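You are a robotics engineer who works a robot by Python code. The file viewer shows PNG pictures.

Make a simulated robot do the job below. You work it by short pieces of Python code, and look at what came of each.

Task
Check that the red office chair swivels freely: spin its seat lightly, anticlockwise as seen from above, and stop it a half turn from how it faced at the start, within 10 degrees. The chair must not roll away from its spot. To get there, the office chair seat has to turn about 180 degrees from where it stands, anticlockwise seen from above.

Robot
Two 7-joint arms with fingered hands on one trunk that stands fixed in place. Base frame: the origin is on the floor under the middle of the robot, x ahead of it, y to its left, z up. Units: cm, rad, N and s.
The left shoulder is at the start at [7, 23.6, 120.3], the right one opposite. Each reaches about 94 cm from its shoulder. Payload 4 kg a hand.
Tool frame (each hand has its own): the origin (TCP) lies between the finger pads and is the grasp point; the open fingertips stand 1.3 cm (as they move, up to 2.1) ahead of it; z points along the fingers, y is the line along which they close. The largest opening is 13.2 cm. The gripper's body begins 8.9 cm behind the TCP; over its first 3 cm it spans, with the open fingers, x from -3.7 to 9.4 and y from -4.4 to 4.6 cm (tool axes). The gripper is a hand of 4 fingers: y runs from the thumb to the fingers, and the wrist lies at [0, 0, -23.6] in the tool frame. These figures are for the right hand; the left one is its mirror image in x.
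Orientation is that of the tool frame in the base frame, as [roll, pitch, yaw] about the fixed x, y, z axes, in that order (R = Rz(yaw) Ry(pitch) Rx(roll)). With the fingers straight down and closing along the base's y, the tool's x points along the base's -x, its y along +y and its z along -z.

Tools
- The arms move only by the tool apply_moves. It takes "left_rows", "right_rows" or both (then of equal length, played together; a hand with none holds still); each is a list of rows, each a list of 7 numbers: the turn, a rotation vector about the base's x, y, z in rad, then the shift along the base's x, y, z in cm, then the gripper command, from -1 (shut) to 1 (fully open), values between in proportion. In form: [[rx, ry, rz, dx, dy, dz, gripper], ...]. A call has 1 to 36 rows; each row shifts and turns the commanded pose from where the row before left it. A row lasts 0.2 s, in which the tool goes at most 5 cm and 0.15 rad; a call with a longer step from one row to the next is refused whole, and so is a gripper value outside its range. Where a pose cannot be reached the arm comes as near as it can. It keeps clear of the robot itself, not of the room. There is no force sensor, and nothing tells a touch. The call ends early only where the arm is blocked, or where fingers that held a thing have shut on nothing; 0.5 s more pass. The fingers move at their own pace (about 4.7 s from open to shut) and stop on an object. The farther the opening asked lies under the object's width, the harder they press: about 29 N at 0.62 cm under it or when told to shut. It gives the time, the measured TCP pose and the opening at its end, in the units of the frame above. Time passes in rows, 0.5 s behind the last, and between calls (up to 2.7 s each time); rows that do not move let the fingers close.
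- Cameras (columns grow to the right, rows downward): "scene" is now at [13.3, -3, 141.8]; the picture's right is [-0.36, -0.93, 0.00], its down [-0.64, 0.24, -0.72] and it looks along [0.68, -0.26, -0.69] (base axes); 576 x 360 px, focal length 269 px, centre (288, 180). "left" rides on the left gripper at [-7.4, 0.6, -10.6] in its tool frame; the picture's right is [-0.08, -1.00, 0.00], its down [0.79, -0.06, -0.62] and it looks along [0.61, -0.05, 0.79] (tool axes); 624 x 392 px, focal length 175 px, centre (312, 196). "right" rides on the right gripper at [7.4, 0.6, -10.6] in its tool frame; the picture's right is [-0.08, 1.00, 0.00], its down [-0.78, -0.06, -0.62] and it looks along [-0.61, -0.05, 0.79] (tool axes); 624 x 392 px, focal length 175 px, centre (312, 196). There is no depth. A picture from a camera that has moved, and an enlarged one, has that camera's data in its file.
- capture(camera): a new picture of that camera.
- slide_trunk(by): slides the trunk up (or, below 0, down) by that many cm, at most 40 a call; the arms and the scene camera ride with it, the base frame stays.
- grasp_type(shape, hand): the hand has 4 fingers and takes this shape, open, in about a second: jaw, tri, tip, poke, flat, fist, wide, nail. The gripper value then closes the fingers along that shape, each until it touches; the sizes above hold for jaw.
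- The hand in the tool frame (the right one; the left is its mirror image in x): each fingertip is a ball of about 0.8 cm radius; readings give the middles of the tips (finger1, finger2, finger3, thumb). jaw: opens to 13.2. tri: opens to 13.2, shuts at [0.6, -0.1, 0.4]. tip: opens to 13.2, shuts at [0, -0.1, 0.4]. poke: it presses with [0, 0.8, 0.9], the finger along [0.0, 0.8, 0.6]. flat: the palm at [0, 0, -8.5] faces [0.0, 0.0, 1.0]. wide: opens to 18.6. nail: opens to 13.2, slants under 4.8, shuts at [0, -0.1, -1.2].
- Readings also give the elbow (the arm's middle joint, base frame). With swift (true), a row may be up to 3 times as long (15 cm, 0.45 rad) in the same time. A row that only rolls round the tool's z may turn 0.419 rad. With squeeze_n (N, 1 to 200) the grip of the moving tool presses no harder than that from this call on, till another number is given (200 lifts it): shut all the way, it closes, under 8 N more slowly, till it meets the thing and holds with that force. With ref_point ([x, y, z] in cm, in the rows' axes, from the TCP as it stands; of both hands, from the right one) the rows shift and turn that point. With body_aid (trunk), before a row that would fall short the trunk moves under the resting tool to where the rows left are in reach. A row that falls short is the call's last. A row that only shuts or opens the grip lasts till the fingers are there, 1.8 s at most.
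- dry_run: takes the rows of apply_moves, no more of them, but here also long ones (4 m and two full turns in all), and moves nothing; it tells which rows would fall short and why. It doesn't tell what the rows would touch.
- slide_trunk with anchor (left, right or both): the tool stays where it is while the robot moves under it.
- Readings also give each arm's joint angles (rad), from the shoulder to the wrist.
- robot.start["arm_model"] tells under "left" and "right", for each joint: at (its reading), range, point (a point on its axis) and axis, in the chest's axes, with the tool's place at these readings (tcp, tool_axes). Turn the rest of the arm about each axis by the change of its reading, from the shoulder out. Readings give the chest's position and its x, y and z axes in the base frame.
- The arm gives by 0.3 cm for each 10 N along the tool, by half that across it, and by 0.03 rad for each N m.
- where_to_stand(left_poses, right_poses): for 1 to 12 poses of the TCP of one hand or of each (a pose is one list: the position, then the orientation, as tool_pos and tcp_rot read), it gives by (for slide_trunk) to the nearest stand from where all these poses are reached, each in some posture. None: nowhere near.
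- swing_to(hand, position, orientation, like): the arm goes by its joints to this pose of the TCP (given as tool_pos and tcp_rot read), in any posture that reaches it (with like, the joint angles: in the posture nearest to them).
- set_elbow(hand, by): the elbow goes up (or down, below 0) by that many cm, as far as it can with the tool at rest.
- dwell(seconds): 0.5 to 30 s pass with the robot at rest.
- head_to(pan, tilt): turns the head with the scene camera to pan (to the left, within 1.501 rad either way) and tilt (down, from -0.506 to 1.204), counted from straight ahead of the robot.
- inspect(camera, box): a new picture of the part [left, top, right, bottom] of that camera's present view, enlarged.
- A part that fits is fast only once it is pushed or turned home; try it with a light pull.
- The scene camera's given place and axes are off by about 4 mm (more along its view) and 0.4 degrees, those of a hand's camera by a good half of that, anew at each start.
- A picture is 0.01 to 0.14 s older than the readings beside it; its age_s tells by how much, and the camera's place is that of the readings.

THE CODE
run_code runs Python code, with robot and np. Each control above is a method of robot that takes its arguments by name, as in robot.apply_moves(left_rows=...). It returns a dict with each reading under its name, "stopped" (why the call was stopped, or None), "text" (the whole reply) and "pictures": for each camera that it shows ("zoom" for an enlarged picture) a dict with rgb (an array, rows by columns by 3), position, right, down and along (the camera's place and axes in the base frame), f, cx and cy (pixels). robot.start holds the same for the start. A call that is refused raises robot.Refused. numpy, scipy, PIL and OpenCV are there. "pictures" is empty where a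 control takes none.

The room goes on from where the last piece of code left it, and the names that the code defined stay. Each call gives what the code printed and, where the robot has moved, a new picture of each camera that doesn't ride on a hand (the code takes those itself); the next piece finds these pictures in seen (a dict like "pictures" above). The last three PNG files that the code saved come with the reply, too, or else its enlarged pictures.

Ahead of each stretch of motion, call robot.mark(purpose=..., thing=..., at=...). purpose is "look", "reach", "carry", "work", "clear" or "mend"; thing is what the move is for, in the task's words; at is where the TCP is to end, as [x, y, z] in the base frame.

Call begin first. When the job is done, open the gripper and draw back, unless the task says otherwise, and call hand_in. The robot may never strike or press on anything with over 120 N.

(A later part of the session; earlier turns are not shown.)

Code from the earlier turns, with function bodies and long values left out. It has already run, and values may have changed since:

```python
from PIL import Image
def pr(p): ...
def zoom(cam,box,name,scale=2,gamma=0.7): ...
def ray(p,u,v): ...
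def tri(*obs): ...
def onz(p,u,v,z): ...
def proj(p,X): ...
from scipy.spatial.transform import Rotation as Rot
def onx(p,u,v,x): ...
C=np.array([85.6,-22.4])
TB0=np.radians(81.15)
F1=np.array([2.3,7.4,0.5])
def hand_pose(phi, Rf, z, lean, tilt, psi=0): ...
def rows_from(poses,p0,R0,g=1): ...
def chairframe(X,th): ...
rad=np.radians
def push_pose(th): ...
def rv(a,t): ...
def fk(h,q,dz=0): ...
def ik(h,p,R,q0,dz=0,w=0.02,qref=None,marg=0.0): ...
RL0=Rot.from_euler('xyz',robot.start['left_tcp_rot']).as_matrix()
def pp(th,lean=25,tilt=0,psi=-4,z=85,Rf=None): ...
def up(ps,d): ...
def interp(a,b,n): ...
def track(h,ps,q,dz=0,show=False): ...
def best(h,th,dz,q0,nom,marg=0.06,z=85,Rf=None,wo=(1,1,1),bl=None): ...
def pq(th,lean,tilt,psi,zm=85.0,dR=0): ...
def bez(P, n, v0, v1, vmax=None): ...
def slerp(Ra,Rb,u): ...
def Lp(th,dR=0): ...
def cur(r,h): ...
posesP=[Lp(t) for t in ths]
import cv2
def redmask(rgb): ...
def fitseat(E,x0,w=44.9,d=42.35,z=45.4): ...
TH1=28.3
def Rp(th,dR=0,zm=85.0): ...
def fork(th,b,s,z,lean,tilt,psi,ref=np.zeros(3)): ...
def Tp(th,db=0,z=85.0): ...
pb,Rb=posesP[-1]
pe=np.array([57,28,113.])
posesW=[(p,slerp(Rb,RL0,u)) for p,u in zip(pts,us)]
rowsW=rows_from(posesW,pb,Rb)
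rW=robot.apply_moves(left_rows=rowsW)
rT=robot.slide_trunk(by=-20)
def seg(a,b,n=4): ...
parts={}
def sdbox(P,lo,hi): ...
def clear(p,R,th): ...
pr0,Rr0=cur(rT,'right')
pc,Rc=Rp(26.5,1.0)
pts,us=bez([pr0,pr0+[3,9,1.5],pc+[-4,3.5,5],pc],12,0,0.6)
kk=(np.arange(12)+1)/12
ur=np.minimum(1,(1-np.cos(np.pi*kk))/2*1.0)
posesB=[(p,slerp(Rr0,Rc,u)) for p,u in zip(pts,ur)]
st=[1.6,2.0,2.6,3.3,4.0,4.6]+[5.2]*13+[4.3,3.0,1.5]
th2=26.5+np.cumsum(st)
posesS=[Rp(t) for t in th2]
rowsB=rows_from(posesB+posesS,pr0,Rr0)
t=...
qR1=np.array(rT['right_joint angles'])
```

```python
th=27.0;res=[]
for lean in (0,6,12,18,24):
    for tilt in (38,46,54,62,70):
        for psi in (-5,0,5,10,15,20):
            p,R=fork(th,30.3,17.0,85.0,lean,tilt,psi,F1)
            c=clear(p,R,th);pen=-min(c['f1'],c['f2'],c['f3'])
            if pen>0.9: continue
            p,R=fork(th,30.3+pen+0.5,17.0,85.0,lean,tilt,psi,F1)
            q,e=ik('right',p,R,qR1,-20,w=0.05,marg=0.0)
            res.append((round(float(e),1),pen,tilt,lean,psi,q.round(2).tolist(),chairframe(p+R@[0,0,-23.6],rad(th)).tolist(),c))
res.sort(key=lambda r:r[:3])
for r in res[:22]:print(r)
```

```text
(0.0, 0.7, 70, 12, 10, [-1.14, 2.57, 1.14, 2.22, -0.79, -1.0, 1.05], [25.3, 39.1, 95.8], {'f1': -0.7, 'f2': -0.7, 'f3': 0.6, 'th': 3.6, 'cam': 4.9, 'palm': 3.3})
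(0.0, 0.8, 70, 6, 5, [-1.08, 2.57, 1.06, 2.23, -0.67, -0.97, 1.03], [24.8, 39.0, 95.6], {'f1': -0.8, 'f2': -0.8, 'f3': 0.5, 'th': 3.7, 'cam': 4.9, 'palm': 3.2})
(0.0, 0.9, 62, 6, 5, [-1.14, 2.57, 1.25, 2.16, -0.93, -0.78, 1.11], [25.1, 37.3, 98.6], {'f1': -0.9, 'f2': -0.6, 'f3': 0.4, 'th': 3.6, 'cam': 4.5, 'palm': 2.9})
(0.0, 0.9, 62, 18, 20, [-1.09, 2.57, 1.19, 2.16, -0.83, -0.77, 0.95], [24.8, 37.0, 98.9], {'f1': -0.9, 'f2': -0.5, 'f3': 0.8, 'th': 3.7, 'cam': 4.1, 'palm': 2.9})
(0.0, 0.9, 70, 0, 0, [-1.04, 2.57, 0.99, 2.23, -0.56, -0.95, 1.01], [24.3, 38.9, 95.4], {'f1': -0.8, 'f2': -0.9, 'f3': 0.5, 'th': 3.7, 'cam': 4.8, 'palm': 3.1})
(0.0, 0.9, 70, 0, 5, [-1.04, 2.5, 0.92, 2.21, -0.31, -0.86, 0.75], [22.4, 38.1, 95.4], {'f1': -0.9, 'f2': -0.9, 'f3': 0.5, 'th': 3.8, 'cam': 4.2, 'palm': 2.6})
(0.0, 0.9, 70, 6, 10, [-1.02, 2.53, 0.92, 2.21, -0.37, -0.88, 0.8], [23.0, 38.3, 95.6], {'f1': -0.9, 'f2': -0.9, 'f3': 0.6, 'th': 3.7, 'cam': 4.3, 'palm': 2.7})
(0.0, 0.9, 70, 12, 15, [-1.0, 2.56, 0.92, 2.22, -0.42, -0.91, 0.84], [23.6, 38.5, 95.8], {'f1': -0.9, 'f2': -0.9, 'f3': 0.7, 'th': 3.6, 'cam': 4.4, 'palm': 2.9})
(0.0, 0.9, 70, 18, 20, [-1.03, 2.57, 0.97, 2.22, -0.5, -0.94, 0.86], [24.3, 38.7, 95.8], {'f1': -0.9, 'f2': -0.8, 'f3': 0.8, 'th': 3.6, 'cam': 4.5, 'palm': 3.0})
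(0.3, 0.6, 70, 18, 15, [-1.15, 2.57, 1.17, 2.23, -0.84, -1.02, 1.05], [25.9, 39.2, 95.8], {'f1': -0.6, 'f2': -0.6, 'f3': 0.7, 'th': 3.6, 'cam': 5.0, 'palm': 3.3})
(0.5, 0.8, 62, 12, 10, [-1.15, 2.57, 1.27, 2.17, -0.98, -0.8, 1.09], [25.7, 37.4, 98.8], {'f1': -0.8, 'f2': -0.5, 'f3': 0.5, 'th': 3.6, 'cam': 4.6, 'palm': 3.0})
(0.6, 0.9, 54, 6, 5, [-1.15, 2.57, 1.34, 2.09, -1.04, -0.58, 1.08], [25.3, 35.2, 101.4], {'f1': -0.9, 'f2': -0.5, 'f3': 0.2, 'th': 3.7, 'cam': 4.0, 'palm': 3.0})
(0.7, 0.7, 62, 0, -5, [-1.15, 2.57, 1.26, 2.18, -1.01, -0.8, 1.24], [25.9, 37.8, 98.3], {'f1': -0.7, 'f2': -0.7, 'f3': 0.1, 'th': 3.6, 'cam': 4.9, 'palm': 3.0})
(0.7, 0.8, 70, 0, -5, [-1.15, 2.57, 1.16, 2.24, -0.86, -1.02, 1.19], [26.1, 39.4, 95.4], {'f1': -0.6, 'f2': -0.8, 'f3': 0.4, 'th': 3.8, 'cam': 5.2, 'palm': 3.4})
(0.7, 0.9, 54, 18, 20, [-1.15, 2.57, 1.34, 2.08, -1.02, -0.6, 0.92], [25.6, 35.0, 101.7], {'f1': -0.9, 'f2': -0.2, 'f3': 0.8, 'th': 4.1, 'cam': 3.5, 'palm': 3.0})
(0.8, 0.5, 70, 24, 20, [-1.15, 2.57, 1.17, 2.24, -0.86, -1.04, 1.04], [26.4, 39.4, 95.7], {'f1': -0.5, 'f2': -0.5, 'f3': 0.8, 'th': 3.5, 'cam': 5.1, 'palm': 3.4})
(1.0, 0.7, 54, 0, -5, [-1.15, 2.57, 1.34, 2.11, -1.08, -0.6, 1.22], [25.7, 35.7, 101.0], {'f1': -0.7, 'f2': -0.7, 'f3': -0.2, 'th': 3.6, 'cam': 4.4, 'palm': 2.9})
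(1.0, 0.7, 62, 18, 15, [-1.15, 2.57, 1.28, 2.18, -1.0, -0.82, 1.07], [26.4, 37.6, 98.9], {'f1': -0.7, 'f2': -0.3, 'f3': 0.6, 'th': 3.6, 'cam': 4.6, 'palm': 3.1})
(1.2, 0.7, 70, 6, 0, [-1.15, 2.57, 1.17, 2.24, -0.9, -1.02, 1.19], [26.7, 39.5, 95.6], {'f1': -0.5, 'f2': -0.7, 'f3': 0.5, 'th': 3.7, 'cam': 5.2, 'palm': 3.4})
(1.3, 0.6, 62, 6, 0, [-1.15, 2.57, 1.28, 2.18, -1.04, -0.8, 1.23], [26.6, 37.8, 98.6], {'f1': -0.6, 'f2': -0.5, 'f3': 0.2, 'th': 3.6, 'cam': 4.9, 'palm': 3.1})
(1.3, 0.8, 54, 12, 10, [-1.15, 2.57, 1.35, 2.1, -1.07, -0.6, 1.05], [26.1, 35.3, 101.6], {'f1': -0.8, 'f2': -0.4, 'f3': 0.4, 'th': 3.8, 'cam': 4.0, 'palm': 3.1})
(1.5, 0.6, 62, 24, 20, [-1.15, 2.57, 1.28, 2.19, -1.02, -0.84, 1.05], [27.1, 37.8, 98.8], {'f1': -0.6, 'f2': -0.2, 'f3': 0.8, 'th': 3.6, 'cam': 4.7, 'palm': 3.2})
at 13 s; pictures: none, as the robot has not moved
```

```python
OP=9.6;G=2*OP/13.2-1;yt=OP/2+0.8
def setparts(pip,dip,tip,tpip,tdip,ttip):
    for nm,x in (('f1',2.3),('f2',0),('f3',-2.3)):
        parts[nm]=[(q,1.05) for q in seg([x,2.9,-9.2],[x,*pip])+seg([x,*pip],[x,*dip])]+[(q,0.8) for q in seg([x,*dip],[x,*tip])]
    parts['th']=[(q,1.15) for q in seg([0,-3,-9.2],[0,*tpip])+seg([0,*tpip],[0,*tdip])]+[(q,0.95) for q in seg([0,*tdip],[0,*ttip])]
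setparts((5.6,-5.2),(5.9,-2.1),(yt,0.5),(-5.5,-5),(-6,-2),(-yt-0.15,0.4))
F1g=np.array([2.3,yt,0.5]);THg=np.array([0,-yt-0.15,0.4])
def Rp(th,db=0,dpsi=0):
    tilt=np.interp(th,[28,40,70,100,120],[58,48,18,0,-8]);lean=np.interp(th,[28,55,120],[0,8,6]);psi=np.interp(th,[28,55,120],[2,6,6])
    return fork(th,30.25+db,np.interp(th,[28,120],[17.0,17.3]),85-1.0*np.sin(rad(tilt)),lean,tilt,psi+dpsi,F1g)
pc,Rc=Rp(TH1,1.5,3)
pts,us=bez([pr0,pr0+[0,6,-1],pc-10*Rc[:,2]+[-0.5,1.5,0],pc],12,0,0)
ur=np.cumsum([0.4,0.8,1,1,1,1,1,1,0.8,0.5,0.25,0.1]);ur/=ur[-1]
posesB=[(p,slerp(Rr0,Rc,u)) for p,u in zip(pts,ur)]
st=[2.0,2.6,3.3,4.0,4.6]+[5.1]*13+[4.3,3.0,1.5]
th2=TH1+np.cumsum(st)
posesS=[Rp(TH1,0.8,1.7),Rp(TH1+0.3,0.1,0.3)]+[Rp(t) for t in th2]
rowsB=rows_from(posesB+posesS,pr0,Rr0,G)
for (p,R),r,t in zip(posesB+posesS,rowsB,[TH1]*14+list(th2)):
    print(round(t),p.round(1),round(np.linalg.norm(r[3:6]),1),round(np.linalg.norm(r[:3]),3),clear(p,R,max(t,TH1)))
print(robot.dry_run(right_rows=rowsB)['text'])
track('right',(posesB+posesS)[::2],qR1,-20,True)
```

```text
28 [ 48.6 -20.6  95. ] 0.7 0.049 {'f1': 13.6, 'f2': 11.9, 'f3': 10.4, 'th': 20.4, 'cam': 22.3, 'palm': 18.0}
28 [ 48.8 -19.1  94.7] 1.6 0.098 {'f1': 12.7, 'f2': 10.9, 'f3': 9.4, 'th': 18.8, 'cam': 21.7, 'palm': 17.5}
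28 [ 49.2 -17.   94.3] 2.2 0.123 {'f1': 11.4, 'f2': 9.6, 'f3': 8.1, 'th': 16.5, 'cam': 20.7, 'palm': 16.8}
28 [ 50.1 -14.6  93.7] 2.6 0.123 {'f1': 9.8, 'f2': 8.1, 'f3': 6.8, 'th': 13.7, 'cam': 19.2, 'palm': 15.8}
28 [ 51.3 -12.1  92.9] 2.9 0.123 {'f1': 7.8, 'f2': 6.2, 'f3': 5.2, 'th': 10.5, 'cam': 17.4, 'palm': 14.7}
28 [52.9 -9.7 92. ] 3.0 0.123 {'f1': 5.5, 'f2': 4.0, 'f3': 3.4, 'th': 7.3, 'cam': 15.1, 'palm': 13.3}
28 [54.7 -7.5 90.9] 3.0 0.123 {'f1': 3.7, 'f2': 2.4, 'f3': 2.5, 'th': 4.3, 'cam': 12.6, 'palm': 11.2}
28 [56.6 -5.7 89.8] 2.9 0.123 {'f1': 2.5, 'f2': 1.6, 'f3': 2.5, 'th': 2.5, 'cam': 9.9, 'palm': 8.7}
28 [58.5 -4.3 88.6] 2.6 0.098 {'f1': 1.4, 'f2': 1.2, 'f3': 2.0, 'th': 1.8, 'cam': 7.4, 'palm': 6.2}
28 [60.2 -3.5 87.6] 2.2 0.061 {'f1': 1.6, 'f2': 1.4, 'f3': 1.7, 'th': 1.5, 'cam': 5.5, 'palm': 4.1}
28 [61.4 -3.1 86.8] 1.6 0.031 {'f1': 1.3, 'f2': 1.1, 'f3': 1.5, 'th': 0.8, 'cam': 4.2, 'palm': 2.5}
28 [62.  -2.9 86.4] 0.7 0.012 {'f1': 1.1, 'f2': 0.9, 'f3': 1.5, 'th': 0.6, 'cam': 3.6, 'palm': 1.8}
28 [62.2 -3.6 86.4] 0.7 0.023 {'f1': 0.5, 'f2': 0.3, 'f3': 0.8, 'th': 1.1, 'cam': 3.8, 'palm': 1.9}
28 [62.2 -4.5 86.4] 0.8 0.02 {'f1': -0.2, 'f2': -0.4, 'f3': -0.1, 'th': 1.8, 'cam': 4.1, 'palm': 2.1}
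30 [61.7 -5.3 86.4] 0.9 0.033 {'f1': -0.2, 'f2': -0.3, 'f3': -0.1, 'th': 1.7, 'cam': 3.9, 'palm': 2.0}
33 [61.  -6.3 86.4] 1.3 0.056 {'f1': -0.2, 'f2': -0.3, 'f3': -0.1, 'th': 1.8, 'cam': 3.8, 'palm': 2.1}
36 [60.2 -7.7 86.5] 1.6 0.072 {'f1': -0.2, 'f2': -0.2, 'f3': -0.0, 'th': 1.9, 'cam': 3.7, 'palm': 2.3}
40 [59.3 -9.4 86.5] 2.0 0.088 {'f1': -0.2, 'f2': -0.1, 'f3': 0.0, 'th': 2.1, 'cam': 3.4, 'palm': 2.6}
45 [ 58.4 -11.5  86.6] 2.2 0.111 {'f1': -0.1, 'f2': 0.0, 'f3': 0.1, 'th': 2.3, 'cam': 3.1, 'palm': 2.6}
50 [ 57.6 -13.8  86.7] 2.4 0.125 {'f1': -0.1, 'f2': 0.1, 'f3': 0.2, 'th': 2.5, 'cam': 2.9, 'palm': 2.4}
55 [ 57.  -16.2  86.8] 2.4 0.126 {'f1': 0.1, 'f2': 0.2, 'f3': 0.3, 'th': 2.6, 'cam': 2.8, 'palm': 2.6}
60 [ 56.7 -18.6  86.7] 2.4 0.127 {'f1': 0.1, 'f2': 0.2, 'f3': 0.3, 'th': 2.6, 'cam': 3.0, 'palm': 2.8}
65 [ 56.5 -21.   86.7] 2.4 0.127 {'f1': 0.1, 'f2': 0.2, 'f3': 0.4, 'th': 2.6, 'cam': 3.3, 'palm': 3.2}
70 [ 56.6 -23.4  86.6] 2.4 0.125 {'f1': 0.1, 'f2': 0.2, 'f3': 0.4, 'th': 2.6, 'cam': 3.6, 'palm': 3.6}
75 [ 56.8 -25.9  86.5] 2.5 0.104 {'f1': 0.1, 'f2': 0.3, 'f3': 0.4, 'th': 2.5, 'cam': 3.8, 'palm': 3.8}
81 [ 57.3 -28.4  86.4] 2.5 0.104 {'f1': 0.1, 'f2': 0.3, 'f3': 0.5, 'th': 2.5, 'cam': 4.0, 'palm': 4.0}
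86 [ 57.9 -30.8  86.4] 2.5 0.104 {'f1': 0.1, 'f2': 0.3, 'f3': 0.5, 'th': 2.5, 'cam': 4.2, 'palm': 4.2}
91 [ 58.8 -33.2  86.3] 2.5 0.104 {'f1': 0.1, 'f2': 0.3, 'f3': 0.5, 'th': 2.4, 'cam': 4.5, 'palm': 4.4}
96 [ 59.9 -35.5  86.2] 2.5 0.104 {'f1': 0.0, 'f2': 0.3, 'f3': 0.5, 'th': 2.4, 'cam': 4.8, 'palm': 4.6}
101 [ 61.1 -37.7  86.1] 2.5 0.102 {'f1': 0.0, 'f2': 0.3, 'f3': 0.5, 'th': 2.4, 'cam': 5.0, 'palm': 4.7}
106 [ 62.6 -39.7  86.1] 2.5 0.096 {'f1': 0.0, 'f2': 0.3, 'f3': 0.5, 'th': 2.4, 'cam': 5.1, 'palm': 4.7}
111 [ 64.2 -41.7  86. ] 2.6 0.096 {'f1': 0.0, 'f2': 0.3, 'f3': 0.5, 'th': 2.3, 'cam': 5.2, 'palm': 4.4}
115 [ 65.7 -43.3  86. ] 2.2 0.081 {'f1': 0.0, 'f2': 0.3, 'f3': 0.6, 'th': 2.3, 'cam': 5.2, 'palm': 4.3}
118 [ 66.8 -44.3  85.9] 1.5 0.056 {'f1': 0.0, 'f2': 0.3, 'f3': 0.6, 'th': 2.3, 'cam': 5.2, 'palm': 4.1}
120 [ 67.4 -44.7  85.9] 0.8 0.028 {'f1': 0.0, 'f2': 0.3, 'f3': 0.6, 'th': 2.3, 'cam': 5.2, 'palm': 4.1}
every row is in reach
right fingertips at the last pose, as now bent (base frame): [[61.8, -50.3, 85.0], [60.8, -48.2, 84.7], [59.8, -46.2, 84.4], [73.9, -41.3, 86.3]]
[ 49. -21.  95.] [-0.61  2.54  1.04  1.84 -1.43  0.72  1.08] elb [ 25. -41. 124.] wr [ 47. -21. 119.] 0.0
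[ 49. -17.  94.] [-0.61  2.47  1.13  2.03 -1.29  0.52  1.24] elb [ 25. -43. 123.] wr [ 44. -19. 117.] 0.0
[ 51. -12.  93.] [-0.66  2.48  1.18  2.16 -1.14  0.24  1.34] elb [ 26. -43. 123.] wr [ 41. -15. 114.] 0.0
[55. -7. 91.] [-0.76  2.53  1.17  2.22 -1.01 -0.11  1.34] elb [ 29. -41. 121.] wr [ 40. -13. 109.] 0.0
[58. -4. 89.] [-0.89  2.56  1.11  2.22 -0.84 -0.45  1.2 ] elb [ 32. -40. 118.] wr [ 41. -12. 103.] 0.0
[61. -3. 87.] [-1.    2.57  1.07  2.16 -0.7  -0.58  1.03] elb [ 34. -40. 116.] wr [ 43. -11. 100.] 0.0
[62. -4. 86.] [-1.01  2.56  1.06  2.14 -0.68 -0.61  1.01] elb [ 34. -40. 115.] wr [ 44. -11.  99.] 0.0
[62. -5. 86.] [-0.99  2.52  1.05  2.16 -0.7  -0.56  1.  ] elb [ 33. -42. 115.] wr [ 44. -13. 100.] 0.0
[60. -8. 86.] [-0.94  2.41  1.04  2.19 -0.69 -0.39  0.85] elb [ 30. -45. 115.] wr [ 44. -16. 101.] 0.0
[ 58. -11.  87.] [-0.87  2.3   1.02  2.16 -0.74 -0.13  0.65] elb [ 27. -48. 115.] wr [ 45. -20. 104.] 0.0
[ 57. -16.  87.] [-0.79  2.26  0.98  2.09 -0.85  0.13  0.38] elb [ 25. -49. 116.] wr [ 47. -24. 106.] 0.0
[ 57. -21.  87.] [-0.74  2.29  0.91  1.95 -0.96  0.36  0.08] elb [ 25. -48. 117.] wr [ 50. -28. 108.] 0.0
[ 57. -26.  87.] [-0.7   2.34  0.81  1.81 -1.04  0.5  -0.25] elb [ 25. -47. 119.] wr [ 52. -31. 109.] 0.0
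[ 58. -31.  86.] [-0.68  2.41  0.7   1.68 -1.09  0.58 -0.57] elb [ 26. -45. 120.] wr [ 55. -34. 110.] 0.0
[ 60. -35.  86.] [-0.69  2.49  0.58  1.53 -1.09  0.64 -0.87] elb [ 27. -43. 121.] wr [ 57. -37. 110.] 0.0
[ 63. -40.  86.] [-0.73  2.57  0.49  1.38 -1.06  0.68 -1.16] elb [ 29. -41. 121.] wr [ 60. -39. 110.] 0.0
[ 66. -43.  86.] [-0.87  2.57  0.6   1.14 -1.2   0.63 -1.52] elb [ 32. -41. 118.] wr [ 62. -42. 109.] 0.01
[ 67. -45.  86.] [-0.97  2.57  0.73  0.98 -1.31  0.56 -1.73] elb [ 33. -41. 115.] wr [ 64. -43. 109.] 0.02
at 13 s; pictures: scene
```

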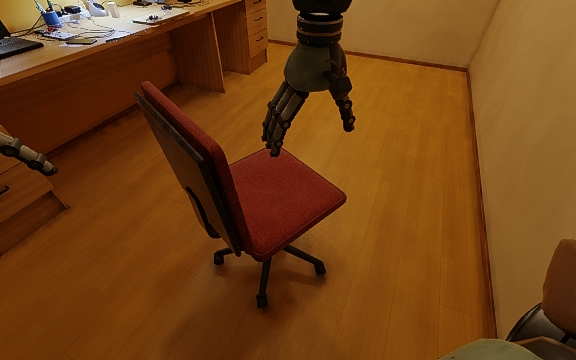

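```python
OP=10.0;G=2*OP/13.2-1;yt=OP/2+0.8
setparts((5.65,-5.2),(6.0,-2.1),(yt,0.5),(-5.55,-5),(-6.1,-2),(-yt-0.15,0.4))
F1g=np.array([2.3,yt,0.5])
pc,Rc=Rp(TH1,1.4,3)
pts,us=bez([pr0,pr0+[0,7,-0.5],pc-10*Rc[:,2]+[-0.7,2.0,0.6],pc],13,0,0)
ur=np.cumsum([0.4,0.8,1,1,1,1,1,1,0.9,0.7,0.4,0.2,0.1]);ur/=ur[-1]
posesB=[(p,slerp(Rr0,Rc,u)) for p,u in zip(pts,ur)]
rowsB=rows_from(posesB,pr0,Rr0,G)
cl=[min(clear(p,R,TH1).values()) for p,R in posesB];print(cl)
t=robot.dry_run(right_rows=rowsB)['text'];print(t)
assert t.startswith('every row') and min(cl)>0.6
robot.mark(purpose='reach',thing='red office chair',at=pc.round(1).tolist())
rB=robot.apply_moves(right_rows=rowsB);print(rB['text']);print(pc,Rot.from_matrix(Rc).as_euler('xyz'))
ZR4=zoom('right',[100,60,524,340],'zr.png',gamma=0.6)
ZT4=zoom('scene',[150,80,350,205],'zt.png',gamma=0.55)
ZL4=zoom('left',[312,0,624,200],'zl.png',gamma=0.6)
```

```text
[10.4, 9.6, 8.5, 7.5, 6.2, 4.7, 3.4, 2.7, 1.5, 1.4, 1.2, 0.9, 0.7]
every row is in reach
right fingertips at the last pose, as now bent (base frame): [[58.2, 3.2, 84.2], [59.4, 3.7, 86.1], [60.5, 4.2, 88.1], [65.4, -9.9, 86.2]]
clock: 17.0
left_tool_pos: [56.72, 28.21, 93.01]
left_tcp_rot: [3.141, -0.001, 3.139]
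left_grip_width: 13.18
left_shape: jaw
left_fingertips: [[-2.31, 7.39, 0.45], [0.04, 7.34, 0.55], [2.37, 7.41, 0.51], [-0.02, -7.57, 0.37]]
left_joint angles: [2.555, -0.279, 2.487, 1.557, 1.063, 0.934, -1.075]
left_elbow: [27.96, 15.89, 127.07]
right_tool_pos: [61.99, -3.03, 86.48]
right_tcp_rot: [-3.138, 1.008, -2.715]
right_grip_width: 9.67
right_shape: jaw
right_fingertips: [[2.33, 5.8, 0.51], [0.02, 5.79, 0.49], [-2.34, 5.82, 0.56], [-0.02, -6.06, 0.3]]
right_joint angles: [-0.997, 2.566, 1.054, 2.157, -0.668, -0.604, 1.007]
right_elbow: [33.61, -40.2, 115.54]
right joints allow a turn about the tool's z of: [1.92, -4.014]
trunk travel left (down, up): [-48.2, 45.8]
chest position: [0.44, -0.0, 100.35]
chest axes: [[1.0, 0.0, -0.0036], [0.0, 1.0, 0.0001], [0.0036, -0.0001, 1.0]]
head pan, tilt: [-0.363, 0.757]
[62.15978885 -3.16416677 86.37105464] [-3.14004125  1.00792764 -2.71408395]
at 17 s; pictures: scene, zr.png, zt.png, zl.png
```

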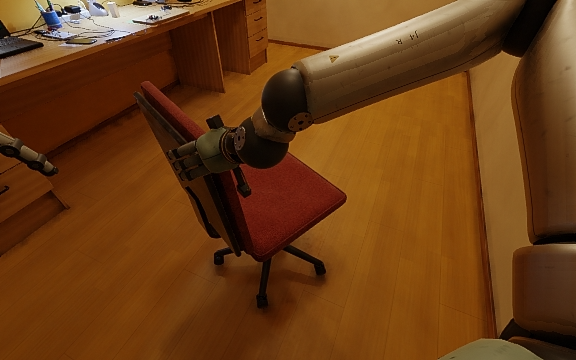

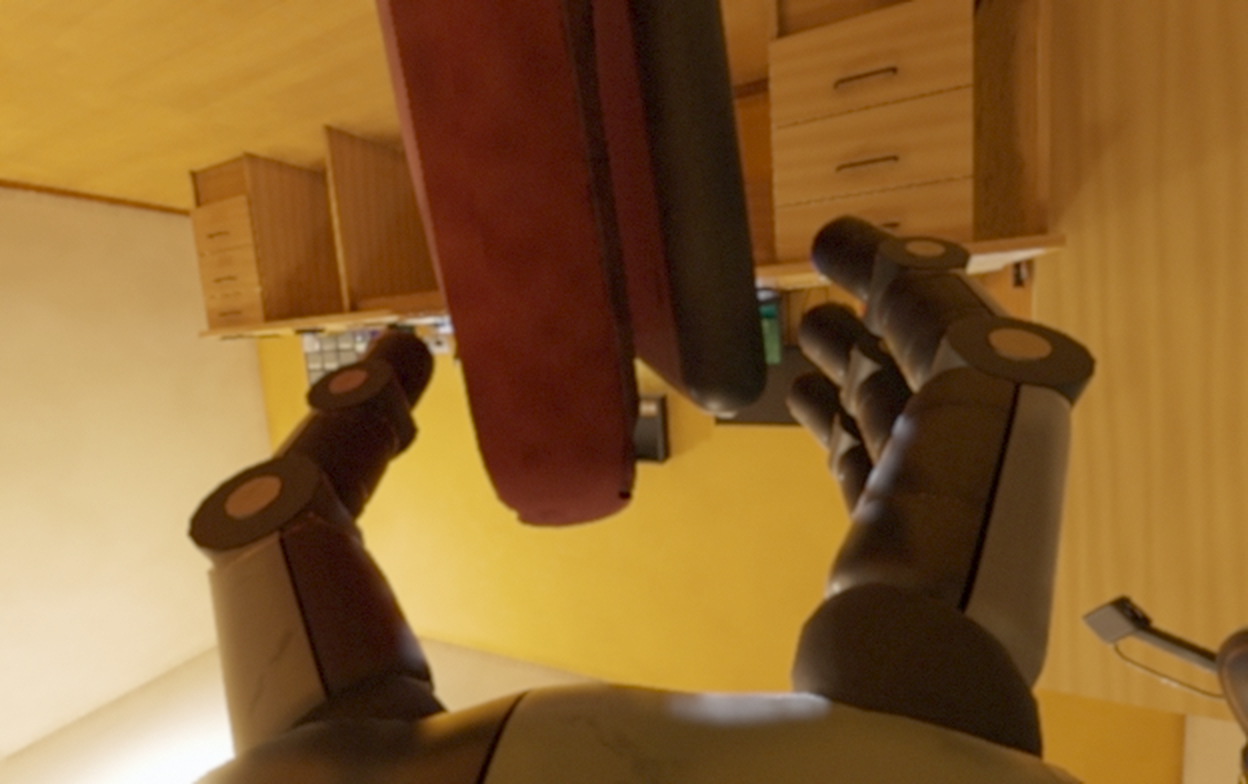

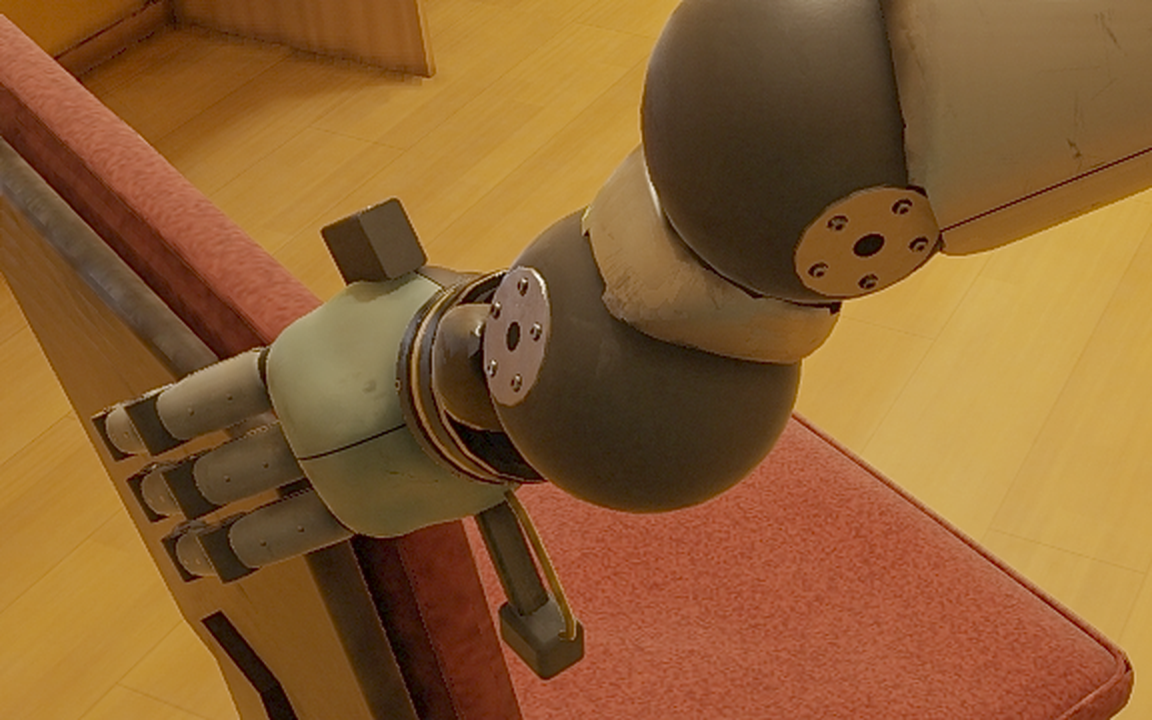

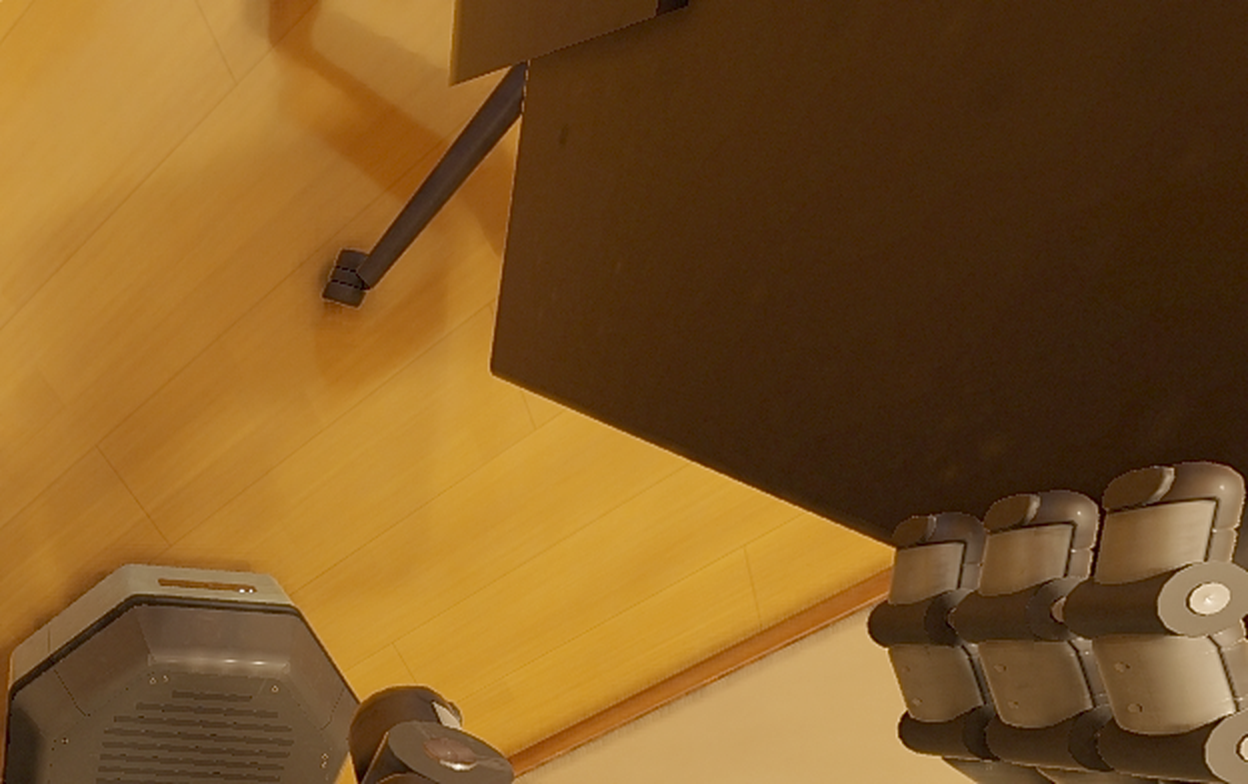

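```python
def Rp(th,db=0,dpsi=0):
    tilt=np.interp(th,[28,40,70,100,116],[58,48,18,-2,-10]);lean=np.interp(th,[28,55,116],[0,6,3]);psi=np.interp(th,[28,55,116],[2,5,4])
    return fork(th,30.25+db,np.interp(th,[28,116],[16.9,17.2]),85-1.0*np.sin(rad(tilt)),lean,tilt,psi+dpsi,F1g)
st=[2.0,2.6,3.3,4.0,4.6]+[5.2]*12+[4.3,3.0,1.5]
th2=TH1+np.cumsum(st)
posesS=[Rp(TH1,0.8,1.7),Rp(TH1+0.3,0.1,0.3)]+[Rp(t) for t in th2]
rowsS=rows_from(posesS,pc,Rc,G)
t=robot.dry_run(right_rows=rowsS)['text'];print(t,th2[-1],max(np.linalg.norm(r[:3]) for r in rowsS))
assert t.startswith('every row')
ZB4=zoom('scene',[200,235,340,322],'zb4.png',gamma=0.55)
robot.mark(purpose='work',thing='red office chair',at=posesS[-1][0].round(1).tolist())
rS=robot.apply_moves(right_rows=rowsS);print(rS['text']);print(posesS[-1][0])
ZB5=zoom('scene',[200,235,340,322],'zb5.png',gamma=0.55)
ZR5=zoom('right',[0,0,624,392],'zr.png',gamma=0.6)
```

```text
every row is in reach
right fingertips at the last pose, as now bent (base frame): [[61.6, -47.8, 85.2], [60.8, -45.7, 84.8], [60.0, -43.6, 84.4], [71.7, -41.3, 85.6]] 116.00000000000001 0.12892356225464646
clock: 21.7
left_tool_pos: [56.8, 28.09, 93.24]
left_tcp_rot: [3.141, -0.001, 3.139]
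left_grip_width: 13.18
left_shape: jaw
left_fingertips: [[-2.31, 7.39, 0.45], [0.04, 7.34, 0.55], [2.37, 7.41, 0.51], [-0.02, -7.57, 0.37]]
left_joint angles: [2.555, -0.279, 2.485, 1.559, 1.065, 0.934, -1.077]
left_elbow: [27.98, 15.85, 127.36]
right_tool_pos: [65.99, -43.75, 85.47]
right_tcp_rot: [-3.092, -0.167, -1.203]
right_grip_width: 10.02
right_shape: jaw
right_fingertips: [[2.17, 5.65, 0.42], [0.02, 5.79, 0.49], [-2.36, 5.79, 0.61], [-0.02, -6.06, 0.3]]
right_joint angles: [-1.007, 2.546, 0.883, 1.021, -1.461, 0.401, -1.634]
right_elbow: [33.31, -41.04, 114.51]
right joints allow a turn about the tool's z of: [4.538, -1.396]
trunk travel left (down, up): [-48.2, 45.8]
chest position: [0.35, -0.18, 100.27]
chest axes: [[1.0, -0.0001, -0.0039], [0.0001, 1.0, 0.0014], [0.0039, -0.0014, 1.0]]
head pan, tilt: [-0.363, 0.757]
[ 66.27680007 -43.43226865  85.56492338]
at 22 s; pictures: scene, zb4.png, zb5.png, zr.png
```

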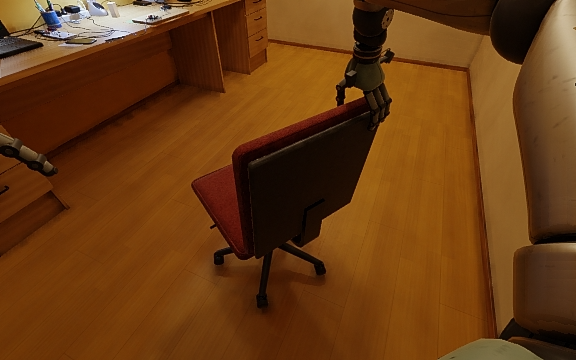

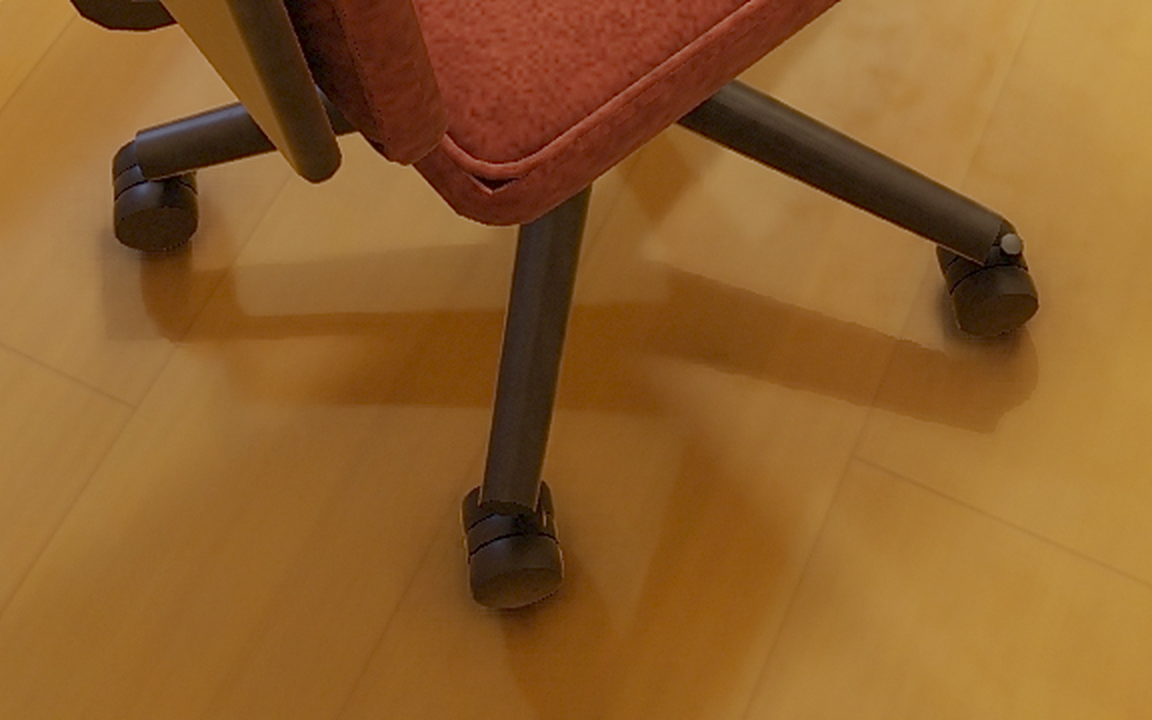

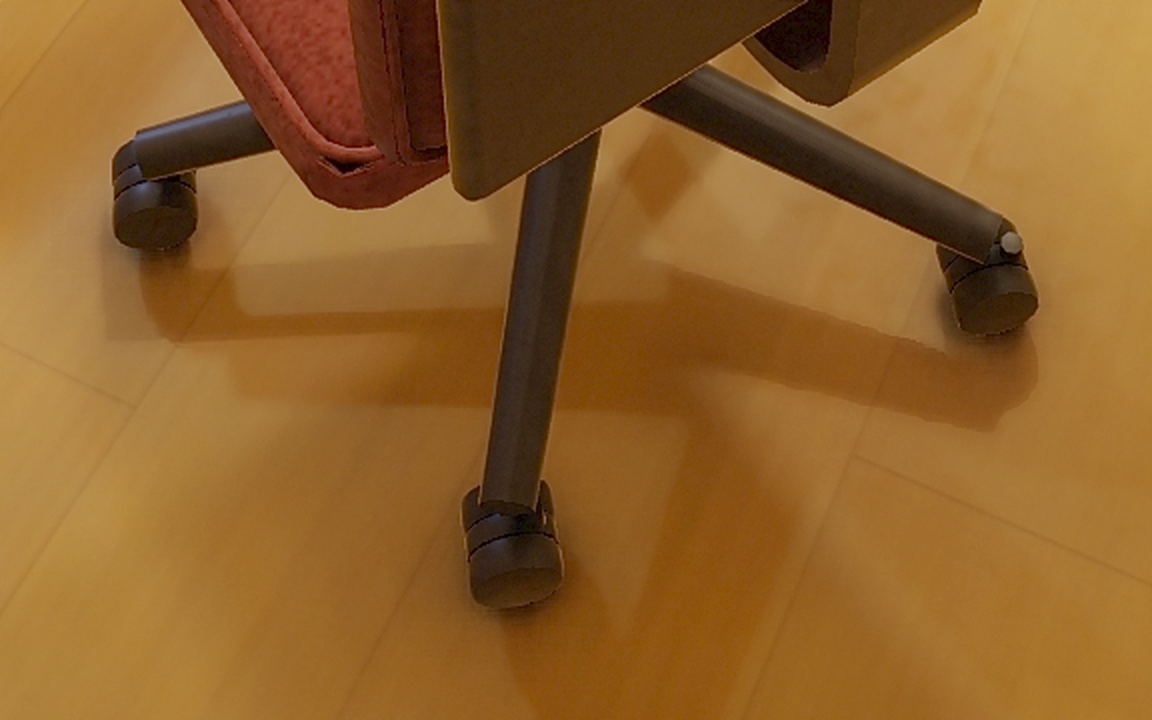

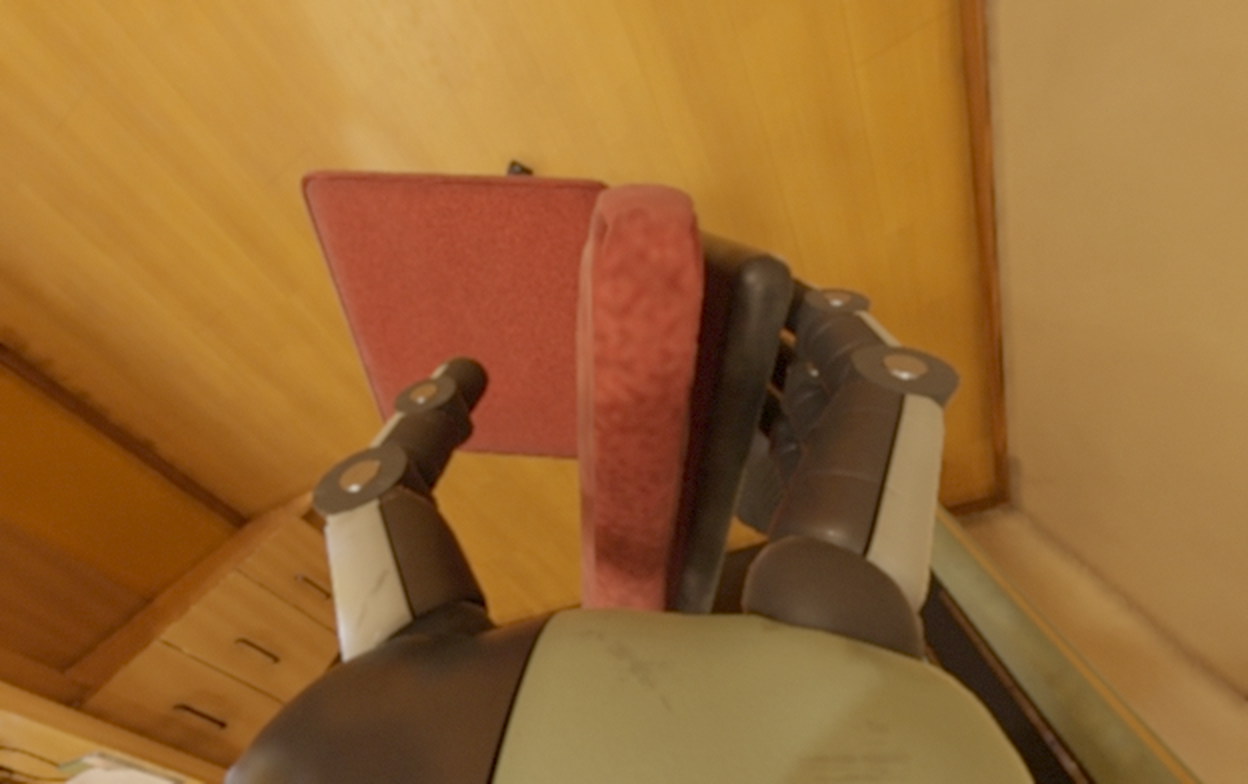

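```python
ZS5=zoom('scene',[150,70,450,280],'zs.png',gamma=0.6)
E5={'near':[(ZR5,340,174),(ZR5,580,181)],'front':[(ZR5,310,215),(ZR5,378,405)],'far':[(ZR5,470,451),(ZR5,570,457)]}
b,rb=fitseat(E5,[86,-22,0.3]);print(b,np.degrees(b[2])+98.8,rb)
def chair_pt(bb,s,z,th):
    a=TB0+rad(th);return np.r_[C+bb*np.array([np.cos(a),np.sin(a)])+s*np.array([-np.sin(a),np.cos(a)]),z]
def overlay(p,th,name,gamma=0.6):
    im=(255*(p['rgb']/255.)**gamma).astype(np.uint8);sc=p.get('scale',1);im=cv2.resize(im,None,fx=sc,fy=sc,interpolation=cv2.INTER_CUBIC)
    loops=[[(20.3,22.45,45.4),(20.3,-22.45,45.4),(-22.1,-22.45,45.4),(-22.1,22.45,45.4)],[(29.5,20,87.5),(29.5,-20,87.5),(26.5,-20,49.5),(26.5,20,49.5)],[(26.5,21,89.4),(26.5,-21,89.4),(24.1,-21,89.6),(24.1,21,89.6)]]
    for L in loops:
        for i in range(4):
            A,B=chair_pt(*L[i],th),chair_pt(*L[(i+1)%4],th)
            for u in np.linspace(0,1,60):
                X=A+(B-A)*u
                if (X-p['position'])@np.array(p['along'])>1: cv2.circle(im,tuple(int(round(v)) for v in proj(p,X)),1,(0,255,255),-1)
    Image.fromarray(im).save(name)
TH2=np.degrees(b[2])+98.8
overlay(ZS5,TH2,'zs.png');overlay(ZR5,TH2,'zr.png')
for u,v,z in((578,330,85),(579,420,85),(592,330,89.5),(697,330,89.3),(782,330,87.3),(746,470,87.3)):print(chairframe(onz(ZR5,u,v,z),rad(TH2)))
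print(chairframe(np.array(ZR5['position']),rad(TH2)))
p,R=cur(rS,'right');print([chairframe(p+R@np.array(f),rad(TH2)) for f in rS['right_fingertips']])
```

```text
[ 86.41784045 -22.56738101   0.2703505 ] 114.28994264002742 [-0.1 -0.1 -0.   0.   0.2  0.1]
[22.8 16.8 85. ]
[22.8 12.9 85. ]
[24.  18.4 89.5]
[26.4 18.4 89.3]
[29.1 17.9 87.3]
[29.1 12.8 87.3]
[25.1 21.  97.1]
[array([30. , 18.2, 85.1]), array([30.3, 16.1, 84.7]), array([30.5, 13.8, 84.2]), array([18.6, 14.7, 85.5])]
at 22 s; pictures: zs.png, zr.png
```

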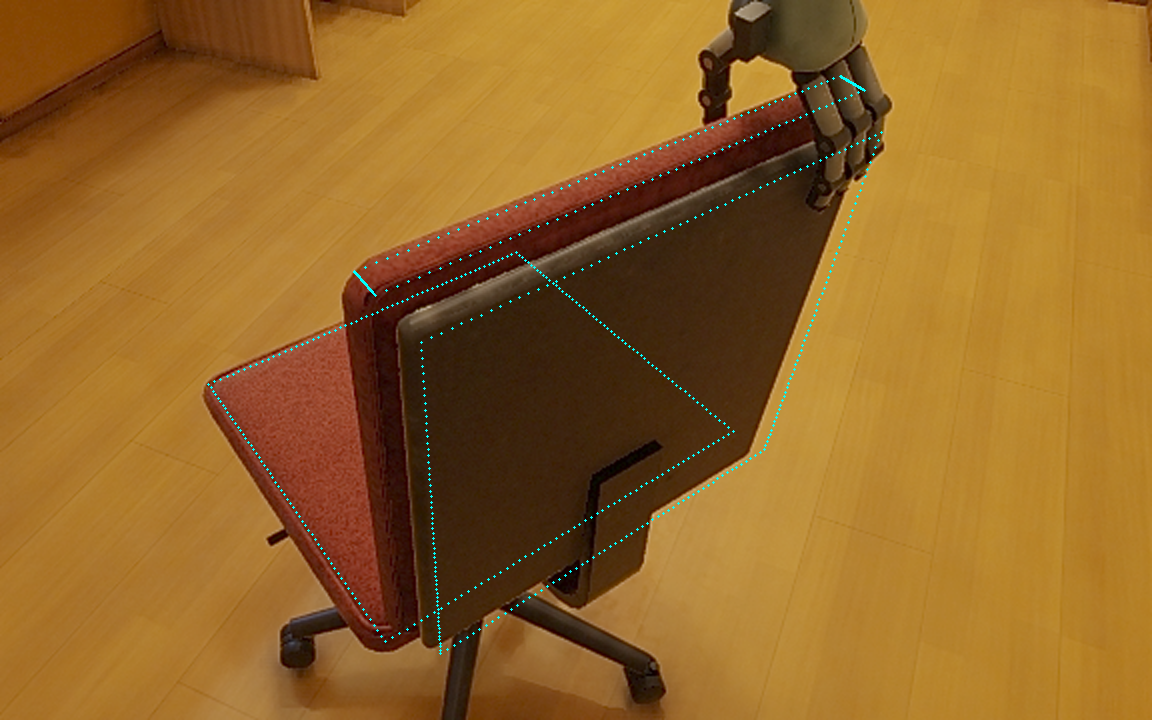

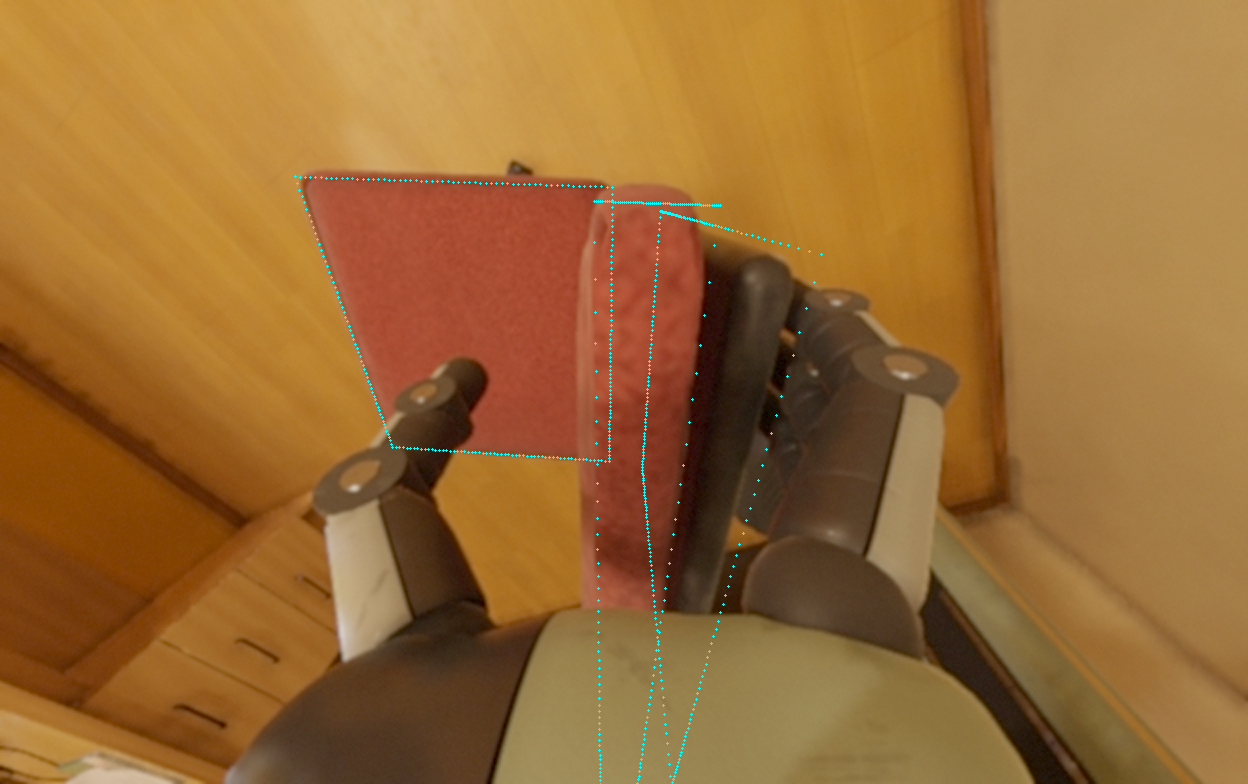

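```python
THg=np.array([0,-6.05,0.3])
def Tp(th,db=0,z=85.2):
    return fork(th,22.15+db,np.interp(th,[TH2,180],[-16.0,-15.3]),z,3,np.interp(th,[TH2,180],[12,-10]),np.interp(th,[TH2,180],[0,-3]),THg)
ps0,Rs0=posesS[-1];print(chairframe(ps0,rad(TH2)))
pd,Rd=Tp(TH2,-1.5)
pts,us=bez([ps0,chair_pt(27.6,13,85.8,TH2),chair_pt(25.6,-5,85.8,TH2),pd],11,0,0)
posesD=[(p,slerp(Rs0,Rd,u)) for p,u in zip(pts,us)]
st=np.array([1.8,2.6,3.4,4.2]+[4.9]*8+[4.4,3.7,2.9,2.0,1.1,0.5]);st*=(180.5-TH2)/st.sum()
th3=TH2+np.cumsum(st)
posesE=[Tp(TH2,-0.9),Tp(TH2+0.3,-0.2)]+[Tp(t) for t in th3]
rowsD=rows_from(posesD,ps0,Rs0,G);rowsE=rows_from(posesE,pd,Rd,G)
for (p,R),r,t in zip(posesD+posesE,rowsD+rowsE,[TH2]*13+list(th3)):
    print(round(t),p.round(1),round(np.linalg.norm(r[3:6]),1),round(np.linalg.norm(r[:3]),3),[chairframe(p+R@F,rad(t)).tolist() for F in (F1g,F1g*[-1,1,1],THg)])
print(robot.dry_run(right_rows=rowsD+rowsE)['text'])
```

```text
[24.2 15.1 85.6]
114 [ 65.4 -42.9  85.6] 1.0 0.013 [[30.4, 17.3, 85.2], [30.9, 12.8, 84.4], [18.9, 13.8, 85.6]]
114 [ 64.2 -41.1  85.7] 2.2 0.028 [[31.2, 15.2, 85.2], [31.6, 10.7, 84.6], [19.6, 11.8, 85.7]]
114 [ 63.  -38.3  85.7] 3.0 0.038 [[31.6, 12.1, 85.1], [32.0, 7.6, 84.7], [20.0, 8.8, 85.7]]
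114 [ 61.8 -34.9  85.7] 3.6 0.045 [[31.9, 8.5, 85.0], [32.2, 3.9, 84.8], [20.2, 5.3, 85.8]]
114 [ 60.7 -31.1  85.7] 3.9 0.049 [[31.9, 4.4, 84.9], [32.2, -0.2, 84.8], [20.3, 1.5, 85.7]]
114 [ 59.6 -27.2  85.6] 4.1 0.051 [[32.0, 0.3, 84.7], [32.2, -4.3, 84.9], [20.3, -2.5, 85.7]]
114 [ 58.6 -23.4  85.6] 3.9 0.049 [[32.0, -3.8, 84.5], [32.2, -8.4, 84.9], [20.3, -6.4, 85.6]]
114 [ 57.6 -20.   85.5] 3.6 0.045 [[32.1, -7.5, 84.3], [32.2, -12.1, 84.9], [20.3, -9.9, 85.5]]
114 [ 56.7 -17.1  85.3] 3.0 0.038 [[32.2, -10.6, 84.1], [32.3, -15.1, 84.9], [20.4, -12.8, 85.4]]
114 [ 56.  -15.1  85.2] 2.2 0.028 [[32.4, -12.9, 84.0], [32.4, -17.4, 84.9], [20.6, -15.0, 85.3]]
114 [ 55.6 -14.1  85.2] 1.0 0.013 [[32.5, -13.9, 83.9], [32.5, -18.4, 84.9], [20.7, -16.0, 85.2]]
114 [ 55.  -14.2  85.2] 0.6 0.0 [[33.1, -13.9, 83.9], [33.1, -18.4, 84.9], [21.3, -16.0, 85.2]]
114 [ 54.3 -14.6  85.2] 0.8 0.005 [[33.8, -13.7, 83.9], [33.9, -18.2, 84.9], [22.0, -15.9, 85.2]]
116 [ 53.9 -15.5  85.2] 1.0 0.027 [[34.0, -13.9, 83.9], [34.0, -18.4, 84.9], [22.1, -16.0, 85.2]]
119 [ 53.6 -17.   85.2] 1.5 0.046 [[34.0, -13.9, 84.0], [34.0, -18.4, 84.8], [22.1, -16.0, 85.2]]
122 [ 53.4 -18.9  85.2] 2.0 0.06 [[34.0, -13.9, 84.0], [34.0, -18.4, 84.8], [22.2, -15.9, 85.2]]
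126 [ 53.2 -21.3  85.2] 2.4 0.075 [[34.0, -13.8, 84.1], [33.9, -18.4, 84.7], [22.2, -15.9, 85.2]]
131 [ 53.3 -24.1  85.2] 2.8 0.087 [[34.0, -13.8, 84.1], [33.9, -18.4, 84.6], [22.2, -15.8, 85.2]]
136 [ 53.5 -26.9  85.2] 2.8 0.087 [[34.0, -13.7, 84.2], [33.9, -18.3, 84.6], [22.1, -15.8, 85.2]]
141 [ 54.1 -29.7  85.2] 2.8 0.087 [[34.0, -13.7, 84.3], [33.9, -18.3, 84.5], [22.2, -15.7, 85.2]]
146 [ 54.8 -32.4  85.2] 2.8 0.087 [[34.0, -13.7, 84.3], [33.9, -18.3, 84.4], [22.1, -15.7, 85.2]]
151 [ 55.8 -35.   85.2] 2.8 0.087 [[34.0, -13.7, 84.4], [33.9, -18.2, 84.4], [22.2, -15.6, 85.2]]
156 [ 57.1 -37.5  85.2] 2.8 0.087 [[34.0, -13.6, 84.5], [33.9, -18.2, 84.3], [22.2, -15.6, 85.2]]
161 [ 58.5 -39.9  85.2] 2.8 0.087 [[34.1, -13.6, 84.5], [33.9, -18.2, 84.2], [22.2, -15.5, 85.2]]
166 [ 60.1 -42.2  85.2] 2.8 0.087 [[34.1, -13.6, 84.6], [33.9, -18.1, 84.2], [22.1, -15.5, 85.2]]
170 [ 61.7 -44.1  85.2] 2.5 0.078 [[34.1, -13.6, 84.7], [33.9, -18.1, 84.1], [22.2, -15.4, 85.2]]
174 [ 63.2 -45.6  85.2] 2.1 0.066 [[34.1, -13.5, 84.7], [33.9, -18.1, 84.1], [22.1, -15.4, 85.2]]
177 [ 64.5 -46.7  85.2] 1.7 0.052 [[34.1, -13.5, 84.7], [33.9, -18.1, 84.0], [22.2, -15.3, 85.2]]
179 [ 65.3 -47.5  85.2] 1.1 0.036 [[34.1, -13.5, 84.8], [33.8, -18.0, 84.0], [22.2, -15.3, 85.2]]
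180 [ 65.8 -47.9  85.2] 0.6 0.02 [[34.1, -13.5, 84.8], [33.8, -18.0, 84.0], [22.1, -15.3, 85.2]]
181 [ 66.1 -48.   85.2] 0.3 0.009 [[34.1, -13.5, 84.8], [33.8, -18.0, 84.0], [22.2, -15.3, 85.2]]
every row is in reach
right fingertips at the last pose, as now bent (base frame): [[67.1, -54.1, 84.8], [64.9, -53.8, 84.4], [62.7, -53.3, 83.9], [67.1, -42.2, 85.2]]
at 22 s; pictures: scene
```

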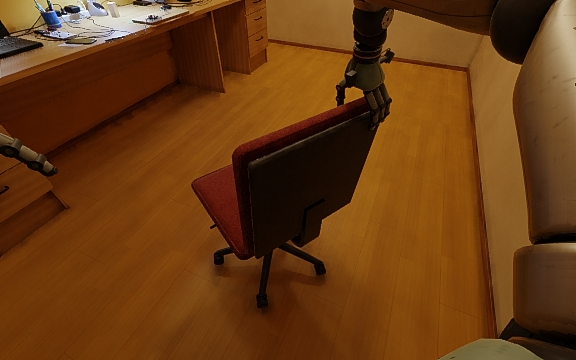

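```python
robot.mark(purpose='reach',thing='red office chair',at=pd.round(1).tolist())
rD=robot.apply_moves(right_rows=rowsD);print(rD['stopped'],rD['right_tool_pos'],pd)
assert rD['stopped'] is None and np.linalg.norm(np.array(rD['right_tool_pos'])-pd)<1.2
robot.mark(purpose='work',thing='red office chair',at=posesE[-1][0].round(1).tolist())
rE=robot.apply_moves(right_rows=rowsE);print(rE['text']);print(posesE[-1][0])
ZB6=zoom('scene',[200,235,340,322],'zb6.png',gamma=0.55)
ZS6=zoom('scene',[160,60,470,280],'zs.png',gamma=0.6)
ZR6=zoom('right',[0,0,624,392],'zr.png',gamma=0.6)
overlay(ZS6,180,'zs.png')
```

```text
None [55.46, -14.12, 85.18] [ 55.59586594 -14.08428793  85.18332877]
clock: 29.0
left_tool_pos: [56.76, 28.19, 93.17]
left_tcp_rot: [3.141, -0.001, 3.139]
left_grip_width: 13.18
left_shape: jaw
left_fingertips: [[-2.31, 7.39, 0.45], [0.04, 7.34, 0.55], [2.37, 7.41, 0.51], [-0.02, -7.57, 0.37]]
left_joint angles: [2.557, -0.279, 2.487, 1.557, 1.065, 0.934, -1.075]
left_elbow: [27.64, 15.99, 127.29]
right_tool_pos: [66.01, -47.97, 85.17]
right_tcp_rot: [-3.085, -0.173, -0.201]
right_grip_width: 9.96
right_shape: jaw
right_fingertips: [[2.3, 5.83, 0.56], [0.02, 5.79, 0.49], [-2.36, 5.79, 0.61], [0.0, -5.93, 0.38]]
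right_joint angles: [-0.84, 2.496, 0.482, 1.108, -1.065, 0.721, -2.536]
right_elbow: [29.95, -43.11, 117.32]
right joints allow a turn about the tool's z of: [5.76, -0.524]
trunk travel left (down, up): [-48.2, 45.8]
chest position: [0.48, -0.01, 100.31]
chest axes: [[1.0, 0.0, -0.0043], [0.0, 1.0, 0.0004], [0.0043, -0.0004, 1.0]]
head pan, tilt: [-0.363, 0.757]
[ 66.05636544 -48.03286552  85.18321526]
at 29 s; pictures: scene, zb6.png, zr.png, zs.png
```

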